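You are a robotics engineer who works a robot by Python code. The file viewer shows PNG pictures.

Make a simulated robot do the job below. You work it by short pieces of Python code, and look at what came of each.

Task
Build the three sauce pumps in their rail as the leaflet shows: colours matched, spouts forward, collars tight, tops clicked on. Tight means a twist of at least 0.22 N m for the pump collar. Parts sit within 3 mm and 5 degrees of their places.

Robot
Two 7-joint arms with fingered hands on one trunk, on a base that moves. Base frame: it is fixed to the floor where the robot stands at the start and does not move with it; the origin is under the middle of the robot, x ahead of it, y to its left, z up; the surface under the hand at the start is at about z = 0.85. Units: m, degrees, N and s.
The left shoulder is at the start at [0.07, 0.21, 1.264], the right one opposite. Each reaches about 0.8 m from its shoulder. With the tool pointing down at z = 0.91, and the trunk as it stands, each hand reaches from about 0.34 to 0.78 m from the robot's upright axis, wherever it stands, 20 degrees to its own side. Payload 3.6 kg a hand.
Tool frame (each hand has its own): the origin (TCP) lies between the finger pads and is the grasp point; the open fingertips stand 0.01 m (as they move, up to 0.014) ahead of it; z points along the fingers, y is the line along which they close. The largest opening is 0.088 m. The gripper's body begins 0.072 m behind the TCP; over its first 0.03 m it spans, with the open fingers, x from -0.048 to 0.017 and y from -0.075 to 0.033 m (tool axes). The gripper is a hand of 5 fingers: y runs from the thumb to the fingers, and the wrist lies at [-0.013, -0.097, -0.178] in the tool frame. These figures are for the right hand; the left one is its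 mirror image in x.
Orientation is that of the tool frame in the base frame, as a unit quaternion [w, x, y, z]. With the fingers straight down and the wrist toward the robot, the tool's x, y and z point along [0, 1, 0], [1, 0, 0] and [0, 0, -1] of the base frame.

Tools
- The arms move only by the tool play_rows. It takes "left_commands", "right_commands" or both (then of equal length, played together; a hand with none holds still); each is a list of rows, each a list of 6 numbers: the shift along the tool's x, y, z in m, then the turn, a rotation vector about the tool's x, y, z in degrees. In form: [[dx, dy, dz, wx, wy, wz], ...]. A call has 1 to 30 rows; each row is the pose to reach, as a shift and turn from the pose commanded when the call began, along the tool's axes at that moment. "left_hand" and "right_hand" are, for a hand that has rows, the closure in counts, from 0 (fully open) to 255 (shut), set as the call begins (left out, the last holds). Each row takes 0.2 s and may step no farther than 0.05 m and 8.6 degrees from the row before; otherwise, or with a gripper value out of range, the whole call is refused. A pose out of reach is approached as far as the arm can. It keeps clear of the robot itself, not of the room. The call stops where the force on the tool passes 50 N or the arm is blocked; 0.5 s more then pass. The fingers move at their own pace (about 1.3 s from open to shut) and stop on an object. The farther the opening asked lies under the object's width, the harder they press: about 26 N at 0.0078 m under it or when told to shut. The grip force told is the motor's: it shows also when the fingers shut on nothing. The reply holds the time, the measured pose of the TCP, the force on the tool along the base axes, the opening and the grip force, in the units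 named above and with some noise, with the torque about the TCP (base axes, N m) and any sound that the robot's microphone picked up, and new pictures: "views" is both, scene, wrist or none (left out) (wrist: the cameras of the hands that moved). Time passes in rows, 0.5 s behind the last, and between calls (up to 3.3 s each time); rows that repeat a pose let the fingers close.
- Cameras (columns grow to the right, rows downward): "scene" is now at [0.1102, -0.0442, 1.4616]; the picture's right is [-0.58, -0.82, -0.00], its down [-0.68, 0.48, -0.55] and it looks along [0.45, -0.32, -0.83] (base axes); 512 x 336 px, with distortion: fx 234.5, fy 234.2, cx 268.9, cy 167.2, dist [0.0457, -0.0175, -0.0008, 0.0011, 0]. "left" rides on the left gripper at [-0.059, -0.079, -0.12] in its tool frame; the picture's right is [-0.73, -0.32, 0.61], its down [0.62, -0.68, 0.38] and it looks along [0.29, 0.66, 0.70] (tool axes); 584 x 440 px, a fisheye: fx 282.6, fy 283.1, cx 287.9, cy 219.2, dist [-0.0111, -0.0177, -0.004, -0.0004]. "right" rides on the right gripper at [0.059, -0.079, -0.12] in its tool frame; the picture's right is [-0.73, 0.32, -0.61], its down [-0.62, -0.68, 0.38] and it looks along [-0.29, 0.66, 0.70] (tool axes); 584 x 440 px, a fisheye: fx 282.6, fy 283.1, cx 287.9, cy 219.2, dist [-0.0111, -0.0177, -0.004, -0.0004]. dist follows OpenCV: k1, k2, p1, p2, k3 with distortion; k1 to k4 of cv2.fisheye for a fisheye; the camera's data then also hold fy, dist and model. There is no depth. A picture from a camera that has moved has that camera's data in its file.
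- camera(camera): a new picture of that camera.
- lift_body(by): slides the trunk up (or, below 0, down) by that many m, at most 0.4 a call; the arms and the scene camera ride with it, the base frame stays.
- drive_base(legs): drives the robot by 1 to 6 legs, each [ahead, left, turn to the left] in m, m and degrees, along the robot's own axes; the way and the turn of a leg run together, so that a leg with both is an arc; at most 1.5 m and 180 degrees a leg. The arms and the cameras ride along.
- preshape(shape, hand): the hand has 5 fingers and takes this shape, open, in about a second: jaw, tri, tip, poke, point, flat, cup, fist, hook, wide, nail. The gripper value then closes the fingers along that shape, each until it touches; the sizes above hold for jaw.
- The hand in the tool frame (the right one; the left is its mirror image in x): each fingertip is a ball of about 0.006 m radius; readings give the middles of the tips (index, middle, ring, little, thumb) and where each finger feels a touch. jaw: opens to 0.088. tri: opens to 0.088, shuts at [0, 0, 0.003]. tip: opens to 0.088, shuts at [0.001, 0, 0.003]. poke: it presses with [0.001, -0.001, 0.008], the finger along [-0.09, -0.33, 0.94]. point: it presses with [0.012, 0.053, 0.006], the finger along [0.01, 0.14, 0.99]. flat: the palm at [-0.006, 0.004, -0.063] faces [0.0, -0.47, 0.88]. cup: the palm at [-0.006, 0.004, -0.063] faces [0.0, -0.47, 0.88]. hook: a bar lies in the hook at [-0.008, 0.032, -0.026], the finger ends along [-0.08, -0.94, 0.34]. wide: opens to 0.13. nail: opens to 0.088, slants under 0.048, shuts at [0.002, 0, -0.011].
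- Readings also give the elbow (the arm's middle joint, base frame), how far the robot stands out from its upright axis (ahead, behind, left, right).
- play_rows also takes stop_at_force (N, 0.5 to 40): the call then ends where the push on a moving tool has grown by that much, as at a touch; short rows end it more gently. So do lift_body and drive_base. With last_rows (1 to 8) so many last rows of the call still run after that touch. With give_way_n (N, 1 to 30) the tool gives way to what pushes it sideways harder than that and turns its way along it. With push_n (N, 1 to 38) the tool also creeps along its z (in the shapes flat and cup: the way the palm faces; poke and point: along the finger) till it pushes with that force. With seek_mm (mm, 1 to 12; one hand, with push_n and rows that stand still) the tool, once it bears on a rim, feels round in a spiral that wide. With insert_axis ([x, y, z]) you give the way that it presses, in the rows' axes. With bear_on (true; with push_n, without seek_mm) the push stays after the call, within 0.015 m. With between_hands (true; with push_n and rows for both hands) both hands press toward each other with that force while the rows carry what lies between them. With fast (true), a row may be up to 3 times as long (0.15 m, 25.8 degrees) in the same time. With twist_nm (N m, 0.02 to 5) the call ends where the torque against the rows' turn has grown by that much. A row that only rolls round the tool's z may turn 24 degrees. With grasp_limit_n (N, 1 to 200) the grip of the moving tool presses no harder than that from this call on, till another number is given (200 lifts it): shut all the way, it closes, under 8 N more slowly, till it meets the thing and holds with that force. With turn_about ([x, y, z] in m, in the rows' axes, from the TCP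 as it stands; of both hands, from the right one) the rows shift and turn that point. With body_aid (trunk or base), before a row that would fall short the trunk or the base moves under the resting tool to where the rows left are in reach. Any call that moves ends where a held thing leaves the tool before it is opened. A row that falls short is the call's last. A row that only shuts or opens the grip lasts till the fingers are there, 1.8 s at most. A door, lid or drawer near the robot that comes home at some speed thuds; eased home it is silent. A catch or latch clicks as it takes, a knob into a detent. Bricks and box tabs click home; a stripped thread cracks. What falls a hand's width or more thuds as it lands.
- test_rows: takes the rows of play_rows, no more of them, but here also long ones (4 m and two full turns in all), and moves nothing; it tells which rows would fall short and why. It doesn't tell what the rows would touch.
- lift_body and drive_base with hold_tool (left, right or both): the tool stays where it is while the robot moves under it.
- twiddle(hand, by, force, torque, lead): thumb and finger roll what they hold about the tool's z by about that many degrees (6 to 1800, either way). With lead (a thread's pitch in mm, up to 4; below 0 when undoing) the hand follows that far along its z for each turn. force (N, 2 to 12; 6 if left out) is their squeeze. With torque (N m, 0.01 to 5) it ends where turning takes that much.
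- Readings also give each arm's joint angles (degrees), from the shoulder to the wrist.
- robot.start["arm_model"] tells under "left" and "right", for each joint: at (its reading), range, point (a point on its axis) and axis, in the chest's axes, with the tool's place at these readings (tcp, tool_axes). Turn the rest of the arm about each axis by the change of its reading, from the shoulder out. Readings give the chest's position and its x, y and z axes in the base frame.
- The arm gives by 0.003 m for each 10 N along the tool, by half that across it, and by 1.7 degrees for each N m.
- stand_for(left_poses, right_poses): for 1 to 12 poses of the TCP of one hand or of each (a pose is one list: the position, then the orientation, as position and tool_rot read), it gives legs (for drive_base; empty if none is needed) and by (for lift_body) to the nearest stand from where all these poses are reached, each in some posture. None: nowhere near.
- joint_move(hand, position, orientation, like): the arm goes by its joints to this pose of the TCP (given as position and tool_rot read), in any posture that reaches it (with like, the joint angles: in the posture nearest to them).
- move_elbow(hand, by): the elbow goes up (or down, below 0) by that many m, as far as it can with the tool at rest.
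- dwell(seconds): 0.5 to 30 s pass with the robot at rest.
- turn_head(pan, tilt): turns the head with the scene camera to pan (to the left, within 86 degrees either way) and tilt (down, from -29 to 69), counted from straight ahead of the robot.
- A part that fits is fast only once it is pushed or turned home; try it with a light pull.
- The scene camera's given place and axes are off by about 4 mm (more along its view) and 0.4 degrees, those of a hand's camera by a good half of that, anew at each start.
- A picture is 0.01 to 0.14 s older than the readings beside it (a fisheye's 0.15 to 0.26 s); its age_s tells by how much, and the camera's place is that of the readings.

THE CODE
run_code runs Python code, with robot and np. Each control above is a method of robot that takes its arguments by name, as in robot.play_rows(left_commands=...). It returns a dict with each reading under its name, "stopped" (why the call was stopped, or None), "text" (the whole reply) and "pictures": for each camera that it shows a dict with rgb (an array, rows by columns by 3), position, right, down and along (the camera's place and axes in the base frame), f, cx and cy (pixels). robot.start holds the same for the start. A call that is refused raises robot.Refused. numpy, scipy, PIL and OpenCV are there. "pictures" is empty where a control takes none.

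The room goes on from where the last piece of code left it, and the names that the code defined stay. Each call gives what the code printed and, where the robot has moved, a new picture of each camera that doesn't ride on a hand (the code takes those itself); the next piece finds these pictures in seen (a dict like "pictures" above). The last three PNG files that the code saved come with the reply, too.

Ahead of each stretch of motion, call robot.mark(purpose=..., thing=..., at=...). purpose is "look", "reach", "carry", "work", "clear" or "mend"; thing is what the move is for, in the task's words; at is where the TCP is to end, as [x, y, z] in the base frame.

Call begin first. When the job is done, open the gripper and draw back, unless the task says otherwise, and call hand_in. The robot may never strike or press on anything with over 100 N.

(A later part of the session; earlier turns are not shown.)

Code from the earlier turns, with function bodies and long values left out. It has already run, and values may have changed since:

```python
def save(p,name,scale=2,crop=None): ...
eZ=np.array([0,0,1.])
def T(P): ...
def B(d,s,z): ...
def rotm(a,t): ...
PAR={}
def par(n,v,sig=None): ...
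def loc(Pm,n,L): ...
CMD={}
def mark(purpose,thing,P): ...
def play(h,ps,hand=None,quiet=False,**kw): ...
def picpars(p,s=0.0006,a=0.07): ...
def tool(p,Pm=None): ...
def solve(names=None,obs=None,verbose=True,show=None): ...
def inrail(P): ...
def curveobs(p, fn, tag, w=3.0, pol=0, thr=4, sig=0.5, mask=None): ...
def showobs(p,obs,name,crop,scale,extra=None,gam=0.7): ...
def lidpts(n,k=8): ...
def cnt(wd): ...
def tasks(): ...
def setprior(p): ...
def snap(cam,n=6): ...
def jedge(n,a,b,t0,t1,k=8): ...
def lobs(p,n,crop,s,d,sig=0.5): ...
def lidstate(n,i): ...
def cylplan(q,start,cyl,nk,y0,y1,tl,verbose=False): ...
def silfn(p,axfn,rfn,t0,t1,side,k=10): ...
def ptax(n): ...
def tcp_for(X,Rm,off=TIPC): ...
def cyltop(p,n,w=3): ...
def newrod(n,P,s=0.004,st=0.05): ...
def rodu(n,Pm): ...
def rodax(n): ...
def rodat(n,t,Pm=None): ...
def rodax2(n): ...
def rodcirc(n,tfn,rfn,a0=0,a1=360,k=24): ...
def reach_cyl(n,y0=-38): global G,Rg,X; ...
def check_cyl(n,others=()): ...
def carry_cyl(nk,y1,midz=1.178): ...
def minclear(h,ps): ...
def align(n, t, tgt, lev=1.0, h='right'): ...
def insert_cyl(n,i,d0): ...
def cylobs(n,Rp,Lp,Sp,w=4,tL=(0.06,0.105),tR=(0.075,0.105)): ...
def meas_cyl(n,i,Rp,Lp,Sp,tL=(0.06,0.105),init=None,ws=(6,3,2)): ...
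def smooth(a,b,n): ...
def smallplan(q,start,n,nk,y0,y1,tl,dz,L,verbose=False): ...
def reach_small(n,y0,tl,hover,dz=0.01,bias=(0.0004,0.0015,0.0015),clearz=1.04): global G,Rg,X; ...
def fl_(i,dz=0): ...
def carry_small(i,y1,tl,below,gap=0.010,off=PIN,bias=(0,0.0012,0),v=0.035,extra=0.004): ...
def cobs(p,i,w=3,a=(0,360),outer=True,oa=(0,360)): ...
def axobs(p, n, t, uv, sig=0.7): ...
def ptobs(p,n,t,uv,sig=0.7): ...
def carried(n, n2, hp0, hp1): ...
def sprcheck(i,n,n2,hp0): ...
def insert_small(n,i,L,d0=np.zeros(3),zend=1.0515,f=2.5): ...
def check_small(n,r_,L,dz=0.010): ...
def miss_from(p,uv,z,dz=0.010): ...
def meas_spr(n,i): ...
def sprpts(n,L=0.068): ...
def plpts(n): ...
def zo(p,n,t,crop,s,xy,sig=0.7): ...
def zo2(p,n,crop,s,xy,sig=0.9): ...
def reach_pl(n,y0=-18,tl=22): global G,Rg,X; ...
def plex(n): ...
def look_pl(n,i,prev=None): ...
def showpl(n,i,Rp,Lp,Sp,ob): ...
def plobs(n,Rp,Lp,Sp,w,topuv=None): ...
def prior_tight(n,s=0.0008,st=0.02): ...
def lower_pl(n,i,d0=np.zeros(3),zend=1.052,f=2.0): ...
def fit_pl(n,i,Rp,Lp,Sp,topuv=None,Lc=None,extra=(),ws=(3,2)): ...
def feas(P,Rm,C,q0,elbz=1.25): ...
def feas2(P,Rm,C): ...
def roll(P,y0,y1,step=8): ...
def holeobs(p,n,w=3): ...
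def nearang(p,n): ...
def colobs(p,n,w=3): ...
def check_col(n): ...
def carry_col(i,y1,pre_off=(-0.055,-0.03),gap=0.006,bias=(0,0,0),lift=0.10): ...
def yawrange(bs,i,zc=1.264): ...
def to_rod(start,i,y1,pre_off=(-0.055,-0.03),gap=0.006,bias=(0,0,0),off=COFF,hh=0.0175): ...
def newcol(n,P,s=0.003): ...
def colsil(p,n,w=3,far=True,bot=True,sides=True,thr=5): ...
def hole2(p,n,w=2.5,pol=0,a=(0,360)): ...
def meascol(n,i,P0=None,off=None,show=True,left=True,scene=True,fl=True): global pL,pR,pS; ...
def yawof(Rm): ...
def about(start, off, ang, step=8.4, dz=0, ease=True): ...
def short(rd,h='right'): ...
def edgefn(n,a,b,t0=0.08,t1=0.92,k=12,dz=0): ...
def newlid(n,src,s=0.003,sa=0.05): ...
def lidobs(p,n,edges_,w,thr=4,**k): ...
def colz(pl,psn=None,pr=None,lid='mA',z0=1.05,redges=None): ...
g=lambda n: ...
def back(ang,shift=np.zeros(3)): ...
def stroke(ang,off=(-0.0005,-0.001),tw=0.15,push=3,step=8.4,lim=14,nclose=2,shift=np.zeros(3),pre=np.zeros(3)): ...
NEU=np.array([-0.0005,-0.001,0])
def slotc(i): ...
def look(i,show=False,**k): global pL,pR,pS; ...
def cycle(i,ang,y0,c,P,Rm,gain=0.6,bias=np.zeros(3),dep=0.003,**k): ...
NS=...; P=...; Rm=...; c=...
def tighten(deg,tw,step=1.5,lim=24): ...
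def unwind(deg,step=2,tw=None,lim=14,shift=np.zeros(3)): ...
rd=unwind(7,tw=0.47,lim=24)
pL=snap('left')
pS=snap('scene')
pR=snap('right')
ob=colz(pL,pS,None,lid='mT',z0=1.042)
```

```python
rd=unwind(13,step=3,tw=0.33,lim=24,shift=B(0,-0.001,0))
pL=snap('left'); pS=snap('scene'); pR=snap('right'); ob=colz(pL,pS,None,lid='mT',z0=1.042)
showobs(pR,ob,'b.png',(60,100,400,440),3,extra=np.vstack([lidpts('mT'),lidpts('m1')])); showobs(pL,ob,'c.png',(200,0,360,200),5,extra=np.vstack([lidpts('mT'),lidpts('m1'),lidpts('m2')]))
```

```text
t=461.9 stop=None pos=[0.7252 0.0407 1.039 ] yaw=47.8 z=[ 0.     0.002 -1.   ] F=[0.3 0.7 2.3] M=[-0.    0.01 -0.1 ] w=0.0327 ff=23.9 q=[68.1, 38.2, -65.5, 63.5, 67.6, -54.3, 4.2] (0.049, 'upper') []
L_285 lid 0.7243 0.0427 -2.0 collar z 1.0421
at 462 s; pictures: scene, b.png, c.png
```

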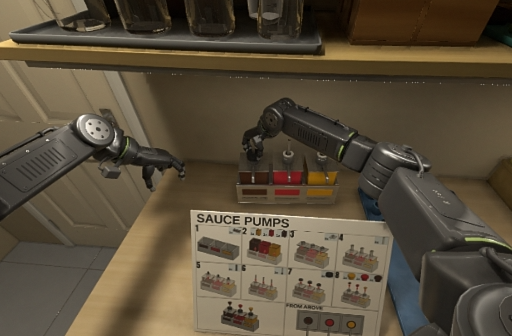

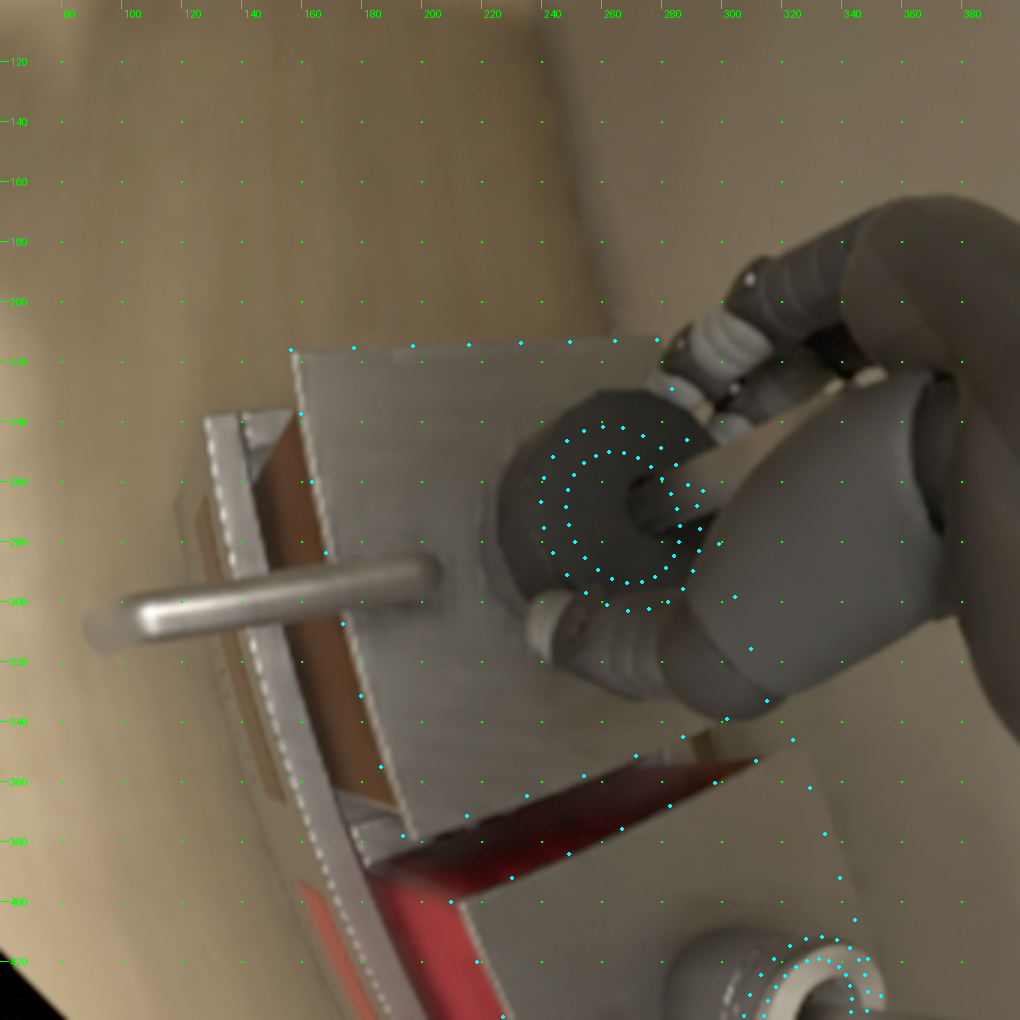

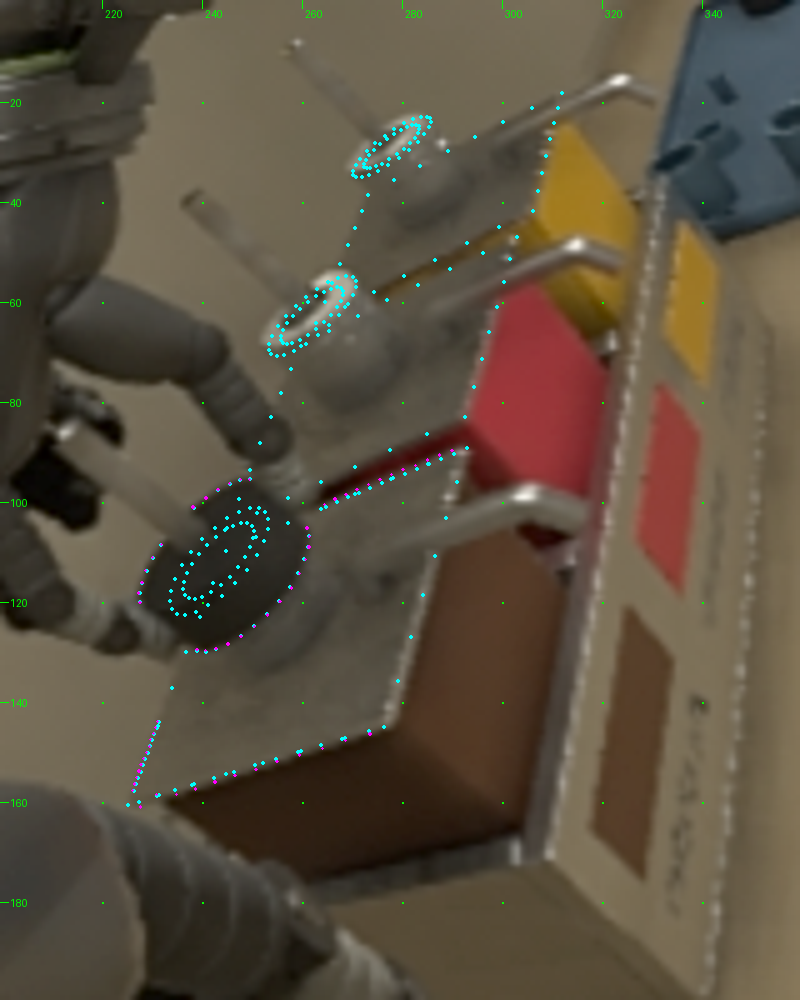

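```python
print({k:round(v,4) for k,v in PAR.items() if k.split('.')[0] in('rail','jar','j0','j1','j2')})
ns=newlid('n0','mT'); 
for w in(4,2.5,1.5):
    ob=lidobs(pR,'n0',[('FL','FR',0.03,0.4),('FL','FR',0.6,0.97),('FL','BL',0.05,0.75),('FR','BR',0.05,0.6)],w)+lidobs(pR,'m1',[('FL','BL',0.05,0.8),('FL','FR',0.03,0.25)],w)
    ob+=lidobs(pL,'n0',[('FL','BL',0.05,0.95),('FR','BR',0.05,0.5),('BL','BR',0.05,0.25)],min(w,2))+lidobs(pL,'m1',[('FL','BL',0.05,0.5),('FR','BR',0.05,0.5)],1.5)+cobs(pL,1,1.5)
    ob+=lidobs(pS,'n0',[('FL','FR',0.05,0.95)],1.5)+cobs(pS,1,1.5)+cobs(pS,2,1.5)
    solve(ns+picpars(pR)+picpars(pL)+picpars(pS),ob,verbose=w<2)
lidstate('n0',0)
showobs(pR,ob,'b.png',(60,160,400,440),3.4,extra=np.vstack([lidpts('n0'),lidpts('m1')]))
```

```text
{'rail.d': 0.7326, 'rail.s': -0.0689, 'rail.a': 0.0714, 'rail.p': 0.1099, 'rail.w': 0.0493, 'rail.b': 0.0478, 'rail.h': 0.9473, 'rail.lw': 0.0419, 'rail.l1': 0.9341, 'rail.l0': 0.9044, 'rail.lf': 0.0596, 'jar.w': 0.0462, 'jar.b': 0.0462, 'jar.h': 0.1389, 'jar.t': 0.0025, 'j0.d': 0.7244, 'j0.s': 0.0418, 'j0.a': 0.0671, 'j0.z0': 0.8633, 'j1.d': 0.7351, 'j1.s': -0.0663, 'j1.a': 0.0662, 'j1.z0': 0.8633, 'j2.d': 0.7407, 'j2.s': -0.1754, 'j2.a': 0.0745, 'j2.z0': 0.8633}
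R_287:n0FLFR=0.16 R_287:n0FLFR=0.18 R_287:n0FLBL=0.41 R_287:n0FRBR=0.20 R_287:m1FLBL=0.15 R_287:m1FLFR=0.14 L_285:n0FLBL=0.93 L_285:n0FRBR=0.43 L_285:n0BLBR=0.24 L_285:m1FLBL=0.46 L_285:m1FRBR=0.51 L_285:c1in=0.37 L_285:c1out=0.41 S_286:n0FLFR=0.21 S_286:c1in=0.35 S_286:c1out=0.19 S_286:c2in=0.30 S_286:c2out=0.24
n0.d=0.7239(0.1); n0.s=0.0424(0.1); n0.a=0.0520(2.2)
n0 back,left,z [  -0.8    1.7 1004.9] yaw -1.11
at 462 s; pictures: b.png
```

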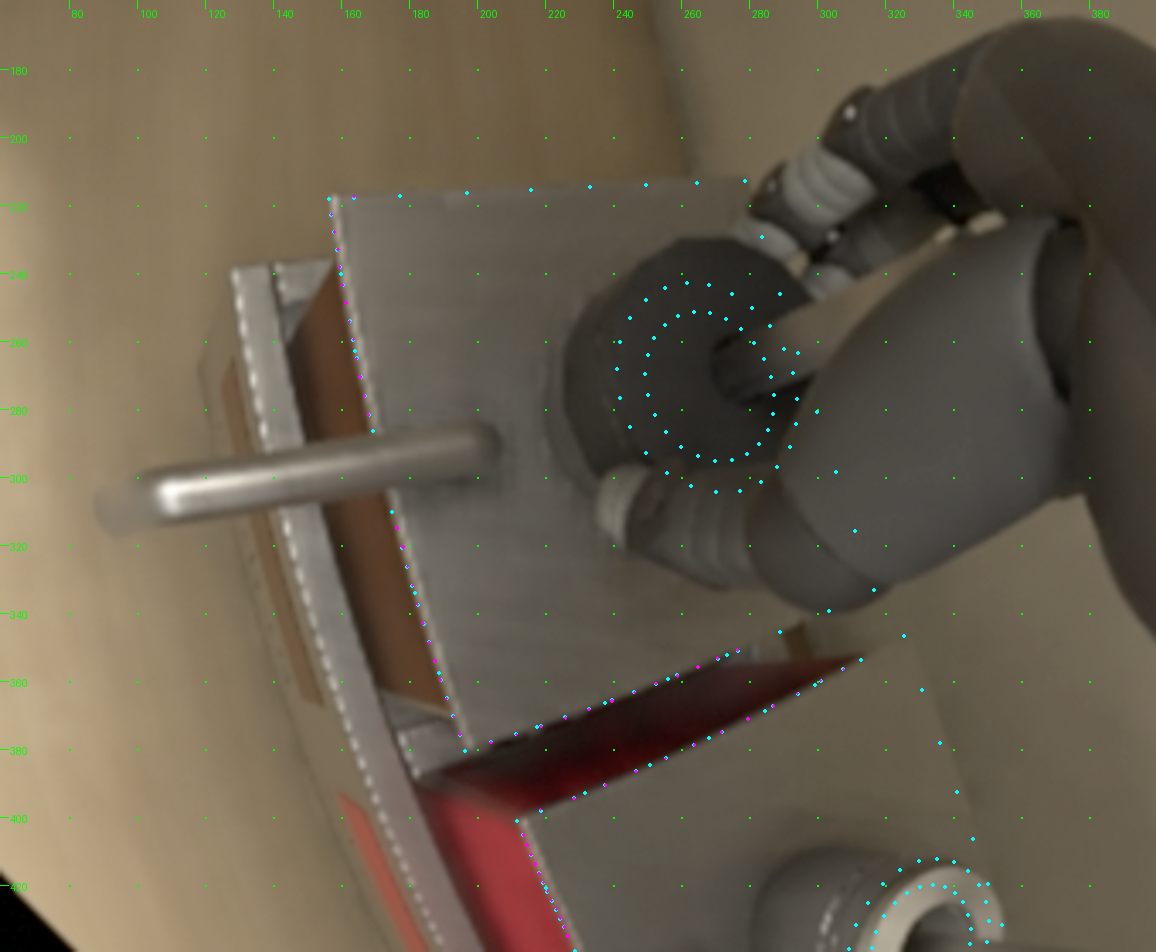

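```python
def newjar(n,src):
    par(n+'.d',PAR[src+'.d'],0.003); par(n+'.s',PAR[src+'.s'],0.003); par(n+'.a',PAR[src+'.a'],0.04); par(n+'.z0',0.8633,0.0001); return [n+'.d',n+'.s',n+'.a']
ns=newjar('k0','n0')
def jpts(n): return np.vstack([jedge(n,a+'b',a+'t',0.5,1,10)(PAR)[0] for a in('FL','FR','BL','BR')])
try:
    ex=jpts('k0')
except Exception as e: print('err',e); ex=None
showobs(pR,[],'b.png',(100,200,260,420),5,extra=ex); showobs(pL,[],'c.png',(210,80,340,200),8,extra=ex)
```

```text
code72:6: RuntimeWarning: invalid value encountered in divide
  A_,B_=loc(Pm,n,[jarc(Pm,n,a),jarc(Pm,n,b)]); t=np.linspace(t0,t1,k)[:,None]; return A_+(B_-A_)*t,np.tile((B_-A_)/np.linalg.norm(B_-A_),(k,1))
at 462 s; pictures: b.png, c.png
```

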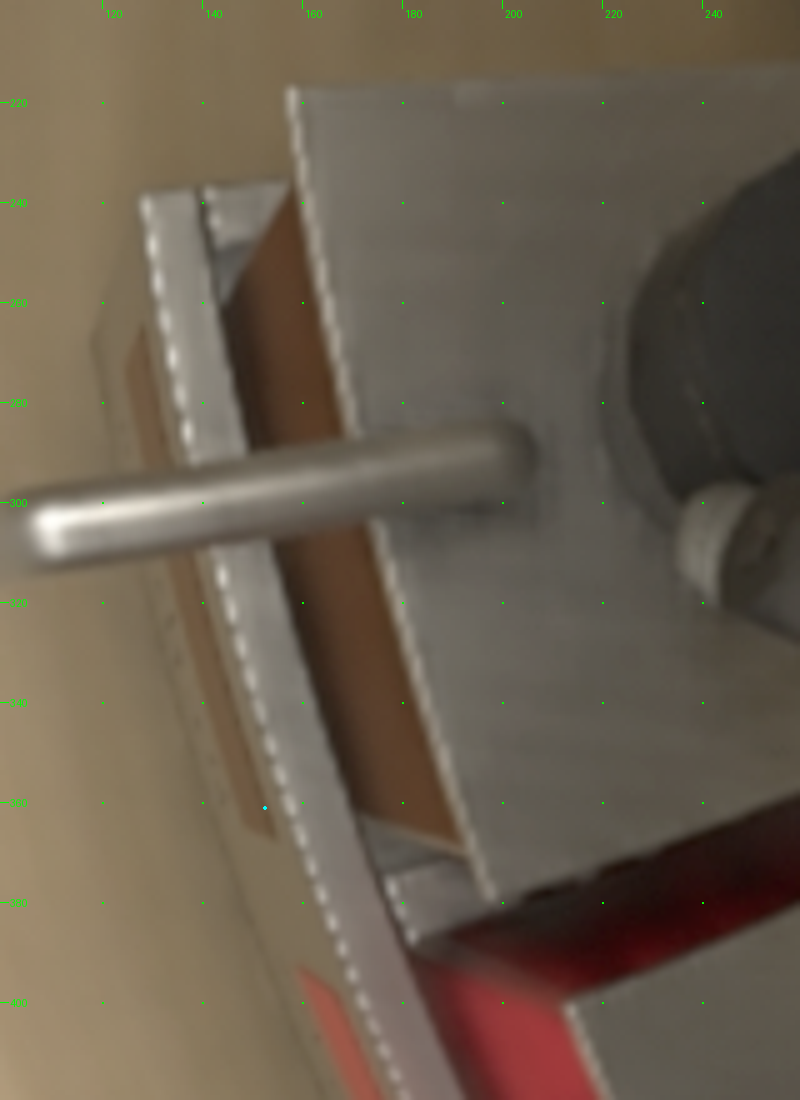

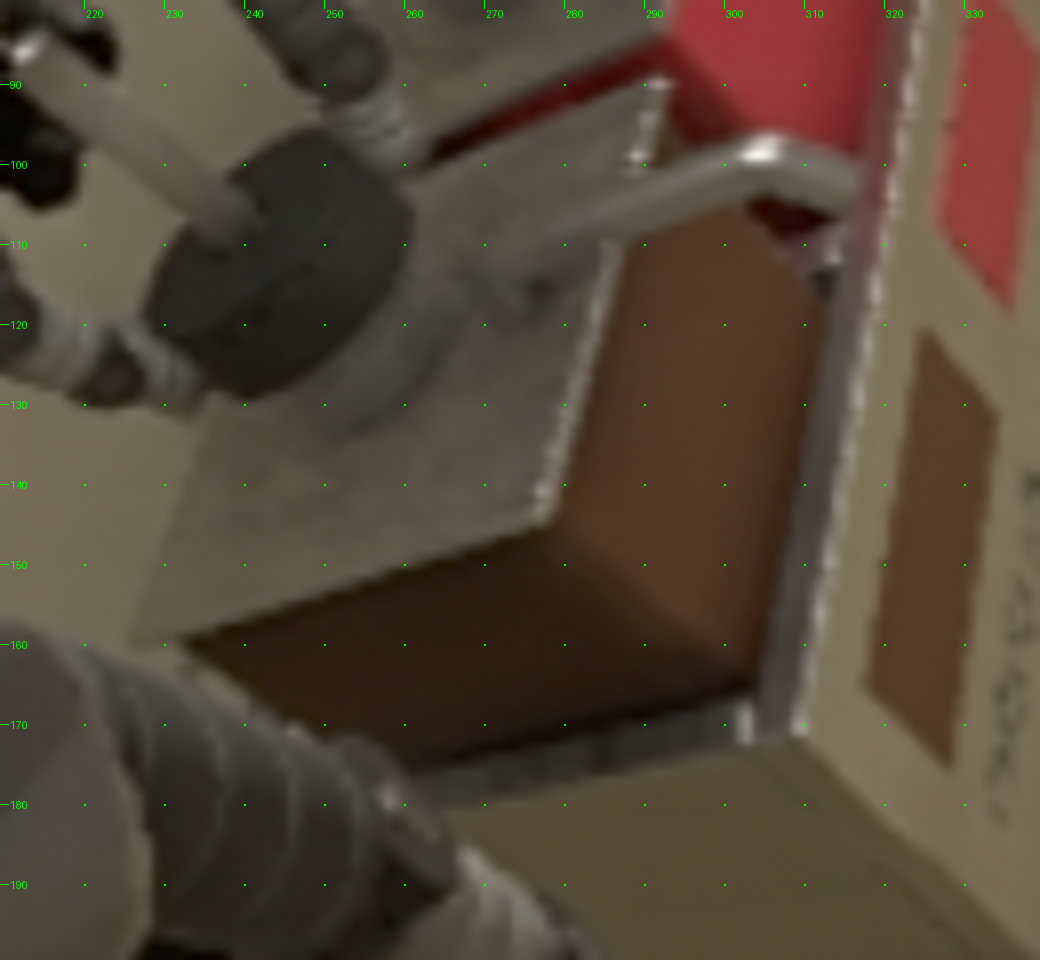

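```python
def jvert(n,c,z0=0.955,z1=0.995,k=8):
    zz=np.linspace(z0,z1,k)
    def f(Pm):
        w=Pm['jar.w']; return loc(Pm,n,[[(1 if c[0]=='B' else -1)*w,(1 if c[1]=='L' else -1)*w,z] for z in zz]),np.tile(eZ,(k,1))
    return f
def jarobs(p,n,cs,w): return [o for o in[curveobs(p,jvert(n,*c),n+c[0],w=w,pol=0,thr=3) for c in cs] if len(o[2])]
def jarstate(n,i): c=inrail(B(PAR[n+'.d'],PAR[n+'.s'],0))[0]-[0,(1-i)*PAR['rail.p'],0]; print(n,'jar back,left',(c[:2]*1000).round(1),'yaw',np.degrees(PAR[n+'.a']-PAR['rail.a']).round(2))
for w in(3,2):
    ob=jarobs(pR,'k0',[('FL',0.945,0.98),('FR',0.945,0.98)],w)+jarobs(pL,'k0',[('FL',0.955,0.995),('BL',0.96,0.995),('FR',0.955,0.975)],w)
    solve(ns,ob,verbose=w<3)
jarstate('k0',0)
showobs(pR,ob,'b.png',(100,200,260,420),5); showobs(pL,ob,'c.png',(210,80,340,200),8)
```

```text
R_287:k0FL=0.75 R_287:k0FR=1.35 L_285:k0FL=0.12 L_285:k0BL=0.41 L_285:k0FR=0.87
k0.d=0.7222(0.3); k0.s=0.0407(0.2); k0.a=0.0438(4.2)
k0 jar back,left [-2.6  0.1] yaw -1.58
at 462 s; pictures: b.png, c.png
```

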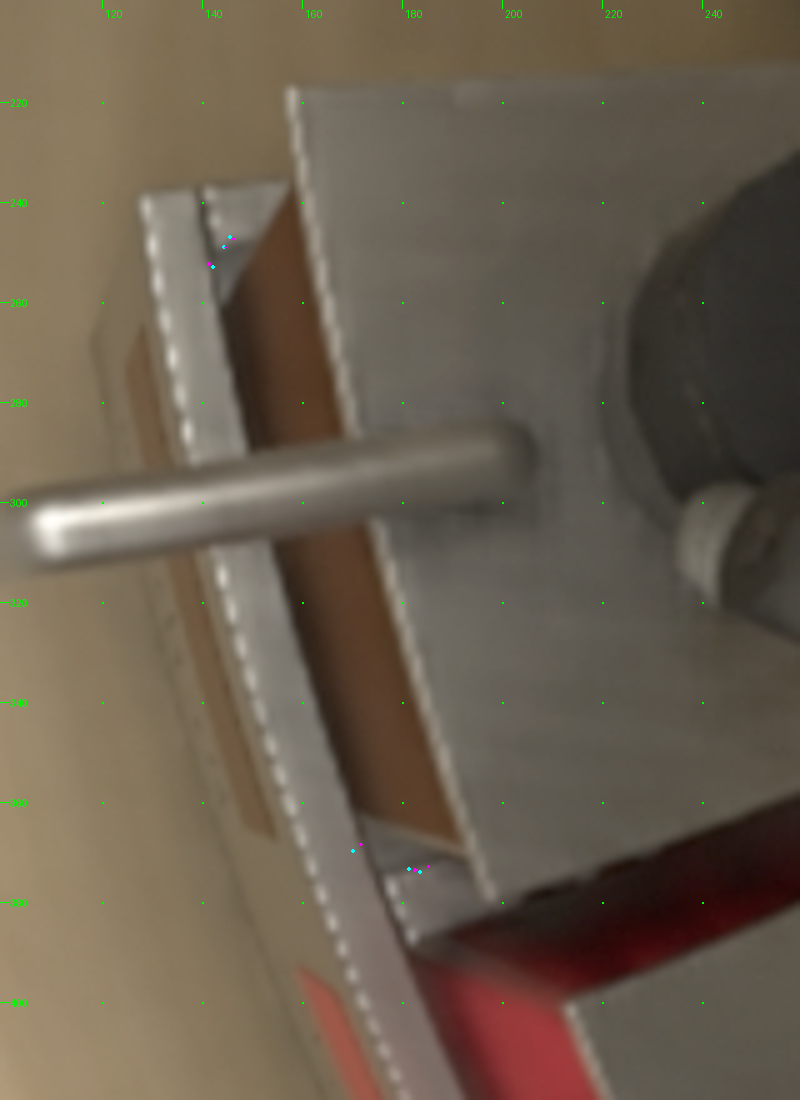

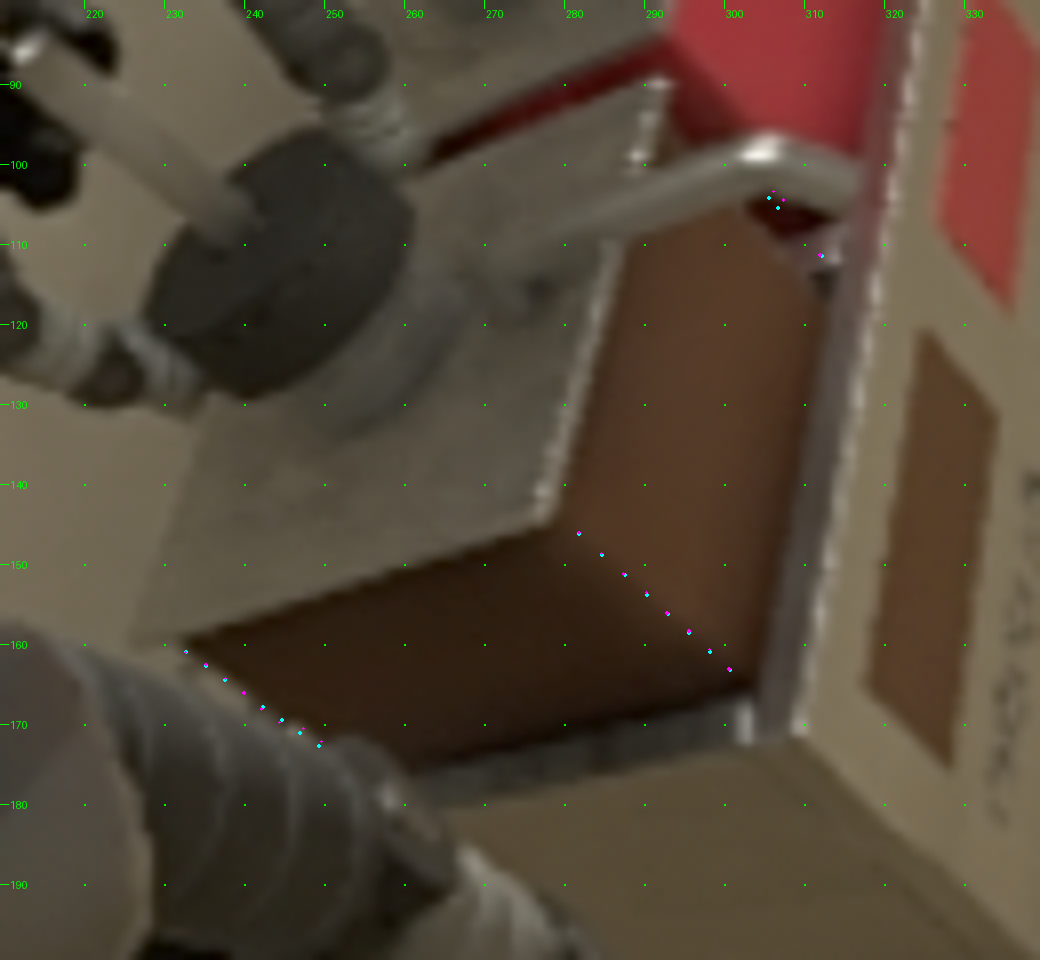

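```python
par('jar.v',0.0435,0.003)
def jvert(n,c,z0=0.955,z1=0.995,k=8):
    zz=np.linspace(z0,z1,k)
    def f(Pm):
        w=Pm['jar.v']; return loc(Pm,n,[[(1 if c[0]=='B' else -1)*w,(1 if c[1]=='L' else -1)*w,z] for z in zz]),np.tile(eZ,(k,1))
    return f
ns=newjar('k0','n0')
for w in(2.5,2,1.5):
    ob=jarobs(pR,'k0',[('FL',0.945,0.98),('FR',0.945,0.98)],w)+jarobs(pL,'k0',[('FL',0.955,0.995),('BL',0.96,0.995),('FR',0.955,0.972)],w)
    solve(ns+['jar.v'],ob,verbose=w<2)
jarstate('k0',0)
showobs(pR,ob,'b.png',(100,200,260,420),5); showobs(pL,ob,'c.png',(210,80,340,200),8)
```

```text
R_287:k0FL=0.32 R_287:k0FR=0.24 L_285:k0FL=0.10 L_285:k0BL=0.37 L_285:k0FR=0.86
k0.d=0.7243(0.2); k0.s=0.0426(0.1); k0.a=0.0884(4.8); jar.v=0.0436(0.1)
k0 jar back,left [-0.3  1.9] yaw 0.98
at 462 s; pictures: b.png, c.png
```

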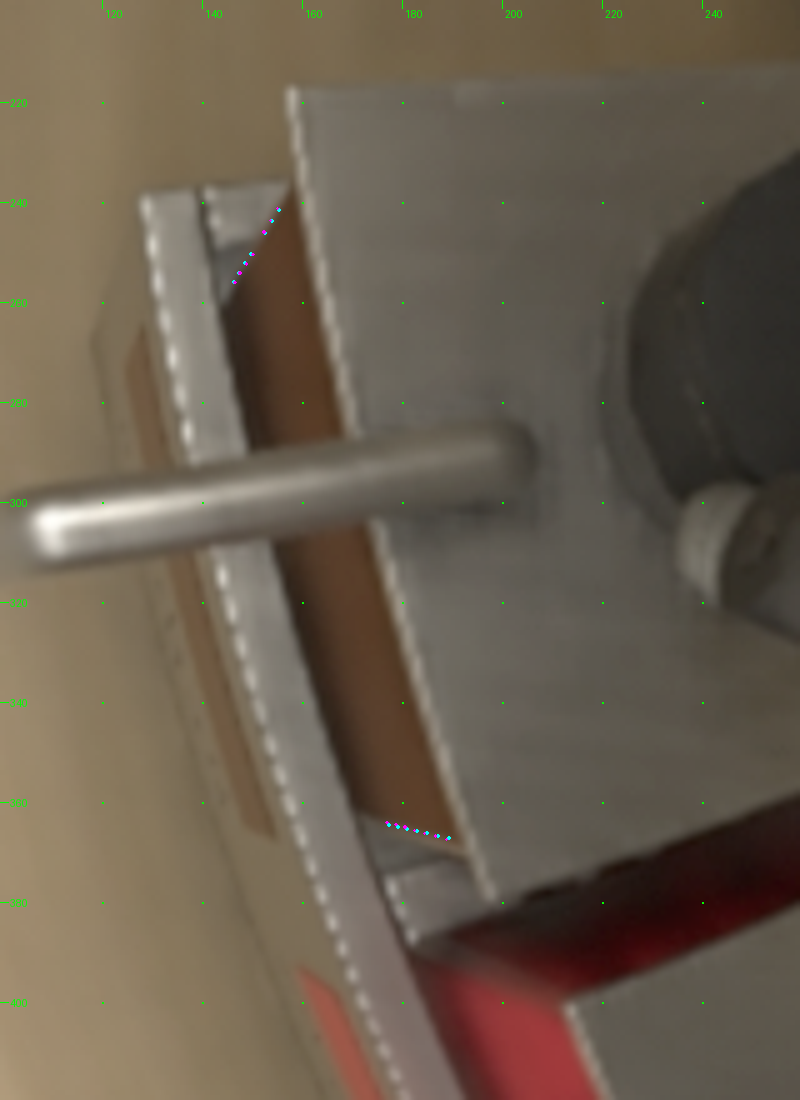

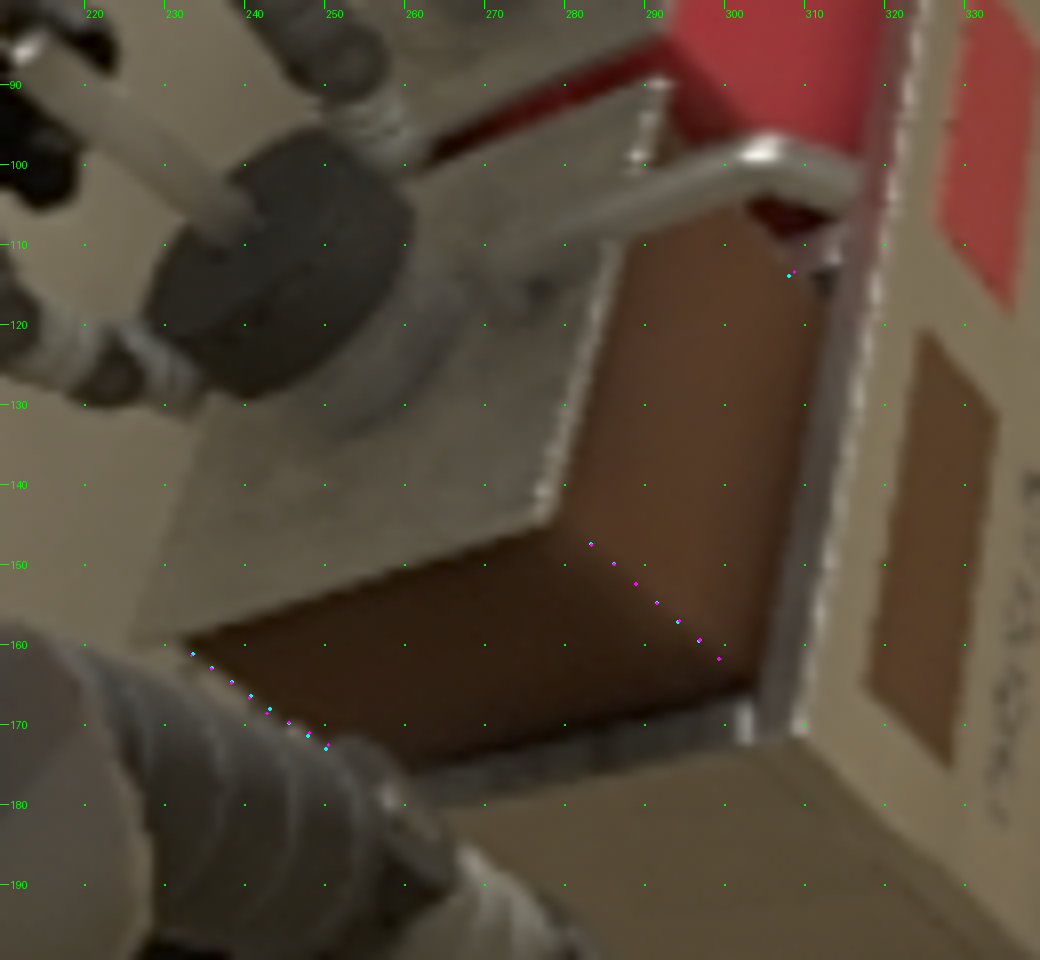

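```python
def finelid(i,n,src,red,led=None,nb=(),fl=()):
    ns=newlid(n,src)
    for w in(4,2.5,1.5):
        ob=lidobs(pR,n,red,w)
        for m,e in nb: ob+=lidobs(pR,m,e,w)
        if led: ob+=lidobs(pL,n,led,min(w,2))
        for j in fl: ob+=(cobs(pL,j,1.5) if j==1 else [])+cobs(pS,j,1.5)
        ob+=lidobs(pS,n,[('FL','FR',0.05,0.95)],1.5)
        solve(ns+picpars(pR)+picpars(pL)+picpars(pS),ob,verbose=False)
    lidstate(n,i); return ob
P,Rm=CMD['right']; e=B(0.0005,-0.0026,0)
rd=play('right',smooth((P,Rm),(P+e,Rm),3),quiet=True); short(rd)
pL=snap('left'); pS=snap('scene'); pR=snap('right')
RED=[('FL','FR',0.03,0.4),('FL','FR',0.6,0.97),('FL','BL',0.05,0.75),('FR','BR',0.05,0.6)]; LED=[('FL','BL',0.05,0.95),('FR','BR',0.05,0.5),('BL','BR',0.05,0.25)]
ob=finelid(0,'n0','n0',RED,LED,[('m1',[('FL','BL',0.05,0.8),('FL','FR',0.03,0.25)])],(1,2))
ns=newjar('k0','n0')
for w in(2.5,2,1.5):
    o2=jarobs(pR,'k0',[('FL',0.945,0.98),('FR',0.945,0.98)],w)+jarobs(pL,'k0',[('FL',0.955,0.995),('BL',0.96,0.995)],w); solve(ns,o2,verbose=False)
jarstate('k0',0)
showobs(pR,ob+o2,'b.png',(60,160,400,440),3.4)
```

```text
t=462.7 stop=None pos=[0.7251 0.0383 1.0388] yaw=48.1 z=[-0.001  0.004 -1.   ] F=[1.2 1.7 1.2] M=[ 0.01 -0.04 -0.24] w=0.0323 ff=23.9 q=[68.1, 38.5, -65.3, 63.7, 67.8, -54.4, 3.9] (0.049, 'upper') []
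n0 back,left,z [  -0.6    2.4 1004.9] yaw 4.13
k0 jar back,left [-0.5  0.6] yaw 4.58
at 463 s; pictures: scene, b.png
```

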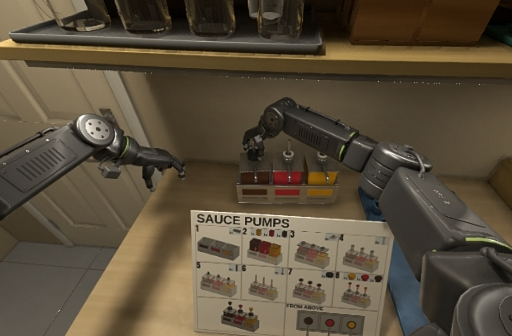

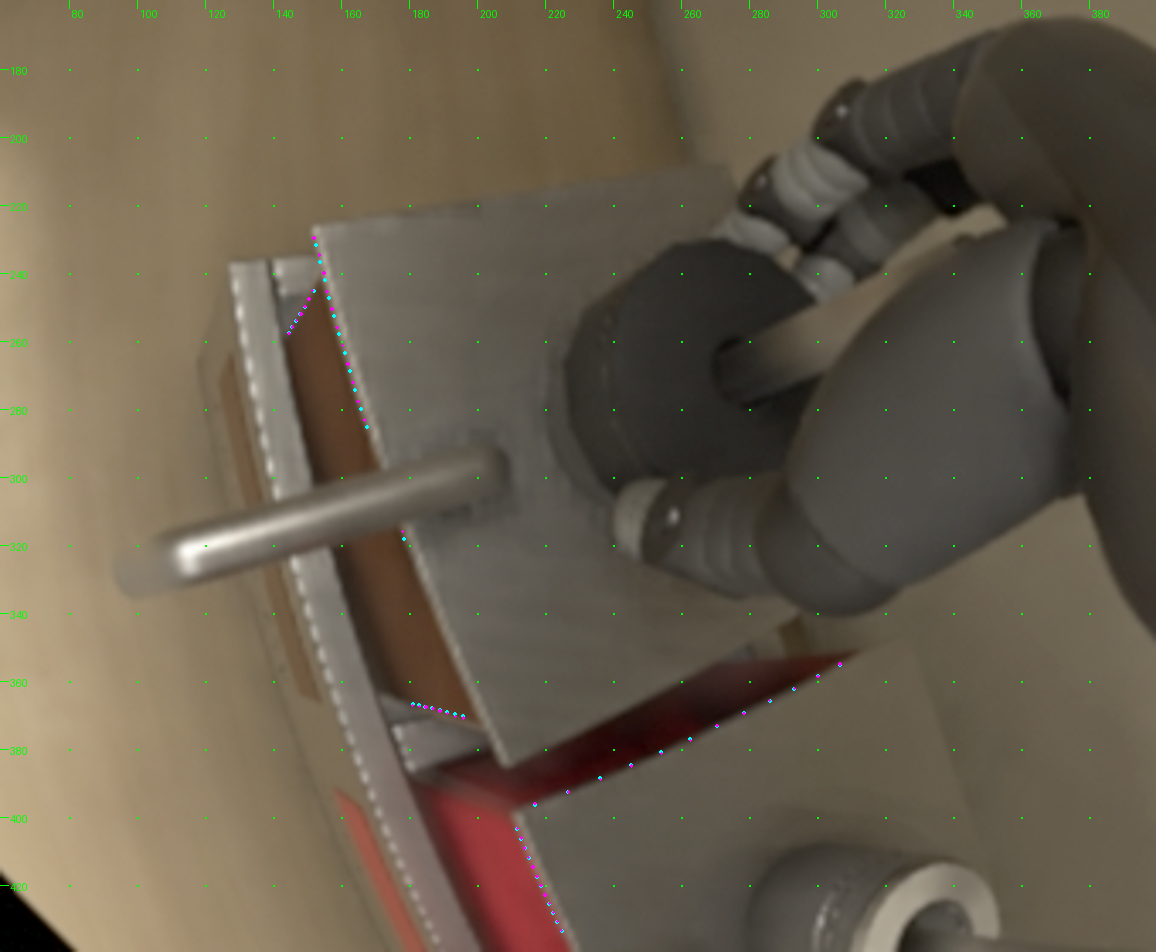

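```python
mark('mend','retighten the chocolate pump collar',CMD['right'][0])
P,Rm=CMD['right']; ps=[(P+B(0,0.001,0)*min(1,k/4),Rm@rotm(eZ,np.radians(3.0*k))) for k in range(1,16)]
rd=play('right',ps,255,quiet=True,twist_nm=0.5,grasp_limit_n=17); short(rd); print(rd['right_fingertips'],rd.get('right_touch'))
pL=snap('left'); pS=snap('scene'); pR=snap('right'); ob=colz(pL,pS,None,lid='m0',z0=1.042)
save(pR,'b.png',3,(60,100,400,440))
```

```text
t=465.8 stop=stopped in row 12 (right hand): the torque grew by the amount asked; the commanded pose is pos=[0.7231 0.0401 1.0383] yaw=18.5 z=[-0.001  0.007 -1.   ] F=[0.4 1.9 0.7] M=[-0.    0.01  0.61] w=0.0341 ff=17.1 q=[68.6, 36.8, -68.8, 70.5, 45.0, -64.3, 47.6] (0.048, 'upper') []
[[0.0093, 0.0241, 0.0032], [-0.0068, 0.0248, 0.0032], [-0.021, -0.003, -0.0561], [-0.0308, -0.0042, -0.0585], [-0.0041, -0.0254, 0.0024]] [[0.0072, 0.0214, 0.0036], [-0.0063, 0.0219, 0.0028], None, None, [-0.0034, -0.024, 0.0022]]
L_291 lid 0.7254 0.0401 -5.6 collar z 1.0422
at 466 s; pictures: scene, b.png
```

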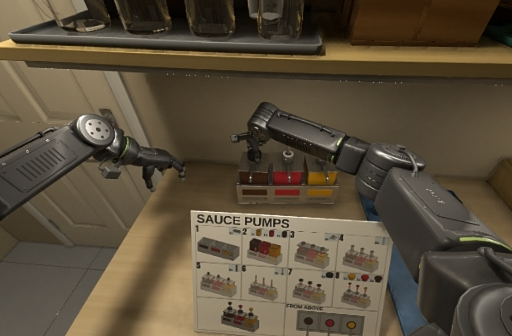

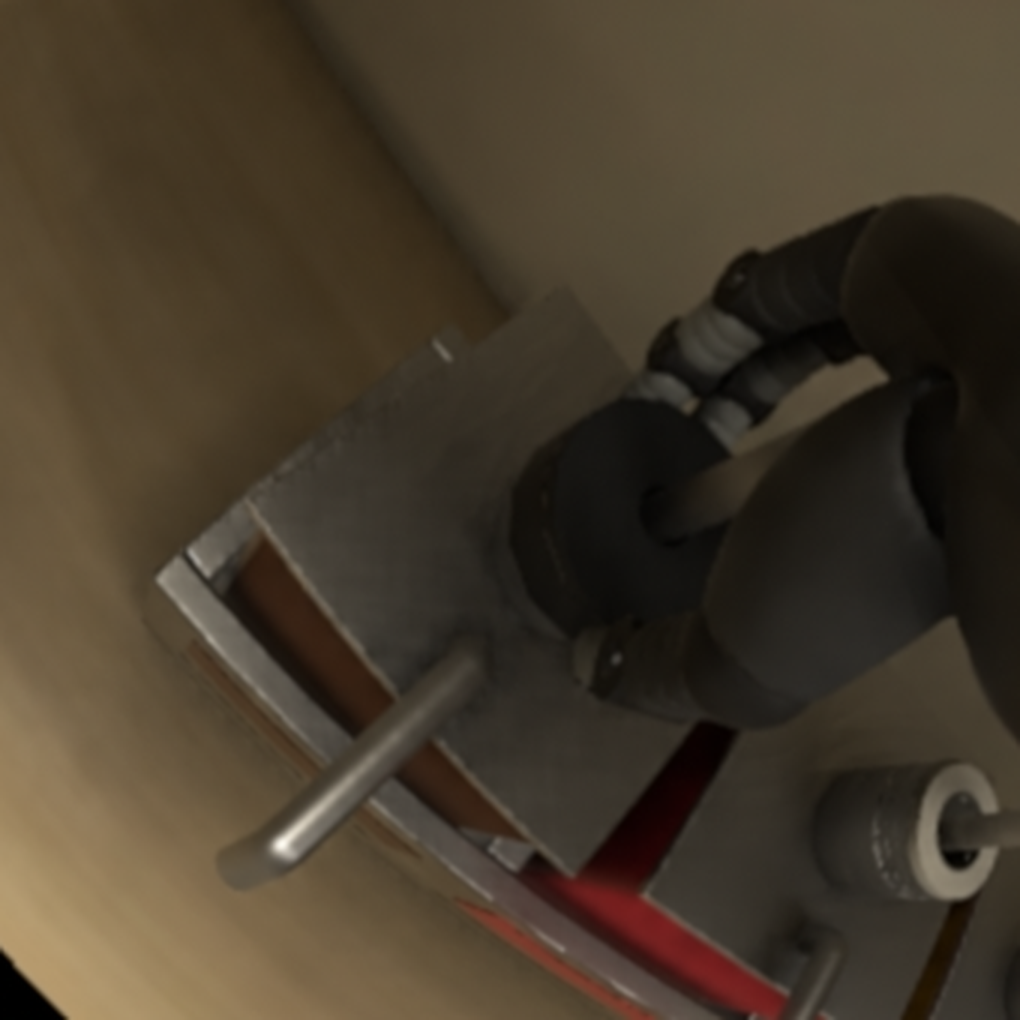

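```python
print([l for l in rd['text'].split('\n') if not l.startswith(('left','right'))])
mark('work','turn the chocolate pump straight again (spout forward)',CMD['right'][0])
P,Rm=CMD['right']
rd=play('right',[(P,Rm)],cnt(0.054),quiet=True); short(rd)
pL=snap('left'); pS=snap('scene'); pR=snap('right'); ob=colz(pL,pS,None,lid='mT',z0=1.042)
c=B(PAR['mT.d'],PAR['mT.s'],PAR['hT.z']); Pt,Rt_=tool(pR); print('in tool',(Rt_.T@(c-Pt)).round(4))
showobs(pR,[],'b.png',(60,100,400,440),3,extra=np.vstack([lidpts('mT'),lidpts('m1')])); showobs(pL,ob,'c.png',(200,0,360,200),5,extra=np.vstack([lidpts('mT'),lidpts('m1'),lidpts('m2')]))
```

```text
['t: 465.8', 'trunk travel left (down, up): [-0.842, 0.098]', 'robot x, y, heading: [-0.0319, -0.0744, 6.9]', 'stands out: [0.74, 0.267, 0.321, 0.447]', 'chest position: [-0.025, -0.0748, 1.3056]', 'chest axes: [[0.9925, 0.1223, -0.0043], [-0.1223, 0.9925, 0.0006], [0.0043, -0.0001, 1.0]]', 'head pan, tilt: [-26.1, 42.0]', 'stopped in row 12 (right hand): the torque grew by the amount asked; the commanded pose is now the measured one']
t=468.3 stop=None pos=[0.7248 0.0393 1.0383] yaw=17.7 z=[-0.002  0.005 -1.   ] F=[-0.2 -0.3  0.4] M=[-0.01 -0.01  0.01] w=0.0541 ff=0.1 q=[68.7, 36.5, -68.8, 69.9, 44.8, -64.7, 48.2] (0.049, 'upper') []
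L_294 lid 0.7247 0.0414 -5.9 collar z 1.0424
in tool [ 0.0019 -0.     -0.0038]
at 468 s; pictures: scene, b.png, c.png
```

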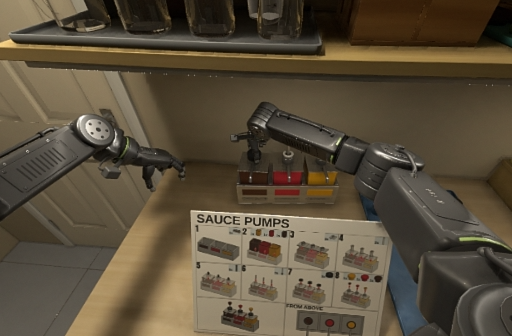

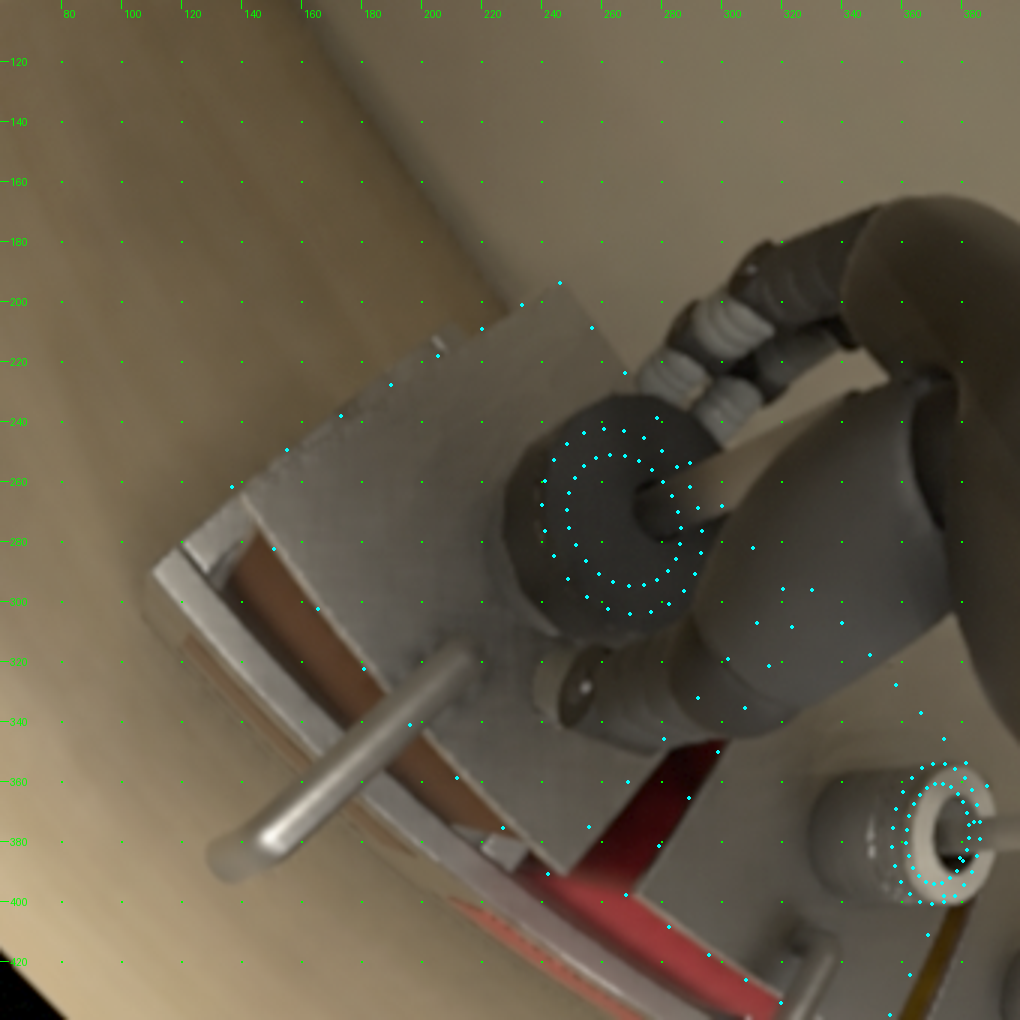

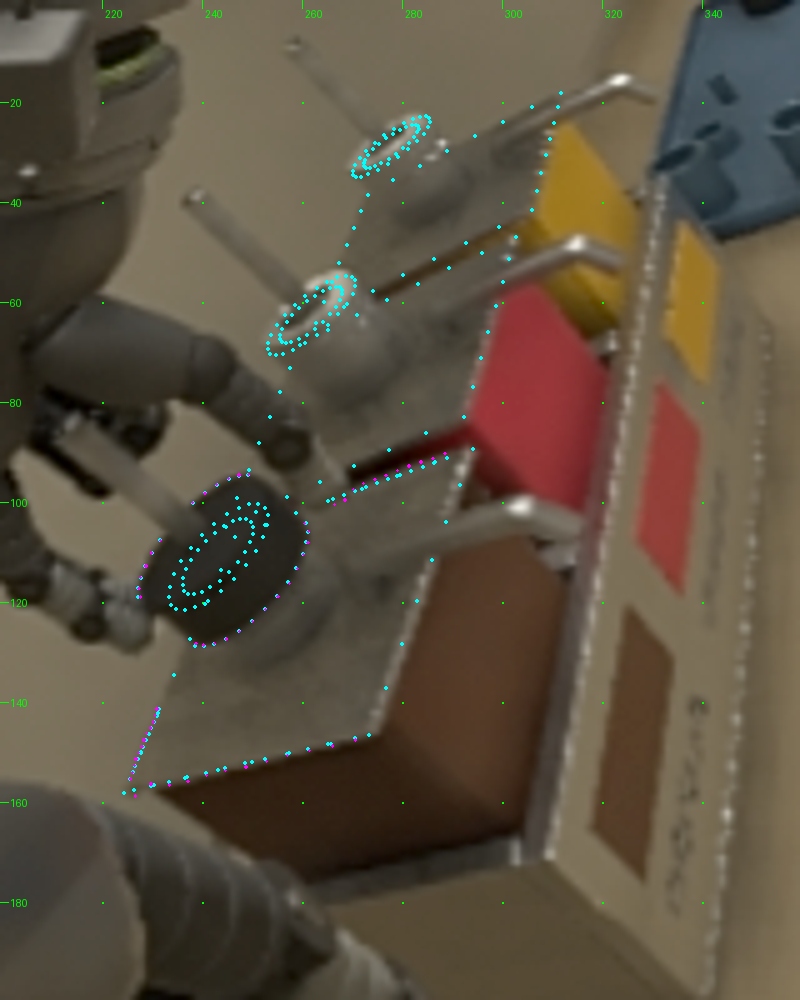

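```python
P,Rm=CMD['right']; P=P+Rm@np.array([0.001,0.0005,0])
ps=[(P,Rm)]*3+[(P,Rm@rotm(eZ,-np.radians(a))) for a in(2,4,6,7)]
rd=play('right',ps,255,quiet=True,grasp_limit_n=8); short(rd); print(rd['right_fingertips'],rd.get('right_touch'))
pL=snap('left'); pS=snap('scene'); pR=snap('right'); ob=colz(pL,pS,None,lid='mT',z0=1.042)
RED2=[('FL','FR',0.03,0.4),('FL','FR',0.6,0.97),('FL','BL',0.05,0.95),('FR','BR',0.05,0.35),('BL','BR',0.03,0.2)]
ob=finelid(0,'n0','mT',RED2,[('FL','BL',0.05,0.95),('FR','BR',0.05,0.4),('BL','BR',0.05,0.25)],[('m1',[('FL','BL',0.05,0.4),('FL','FR',0.03,0.35)])],(1,2))
showobs(pR,ob,'b.png',(60,160,400,440),3.4,extra=lidpts('n0'))
```

```text
t=470.2 stop=None pos=[0.7251 0.0412 1.0365] yaw=24.3 z=[-0.002  0.005 -1.   ] F=[-0.5  1.5 -1. ] M=[-0.02  0.01 -0.06] w=0.039 ff=8.7 q=[68.4, 37.3, -68.2, 69.3, 48.6, -61.2, 39.8] (0.048, 'upper') []
[[0.0071, 0.0242, 0.0028], [-0.0079, 0.024, 0.0036], [-0.0212, -0.0056, -0.0529], [-0.0301, -0.0072, -0.0563], [0.0008, -0.0292, 0.0027]] [[0.0064, 0.0202, 0.0032], [-0.0069, 0.0195, 0.0037], None, None, [-0.0002, -0.0236, 0.0018]]
L_297 lid 0.7247 0.0409 -2.2 collar z 1.042
n0 back,left,z [  -0.4   -0.5 1004.9] yaw -0.89
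at 470 s; pictures: scene, b.png
```

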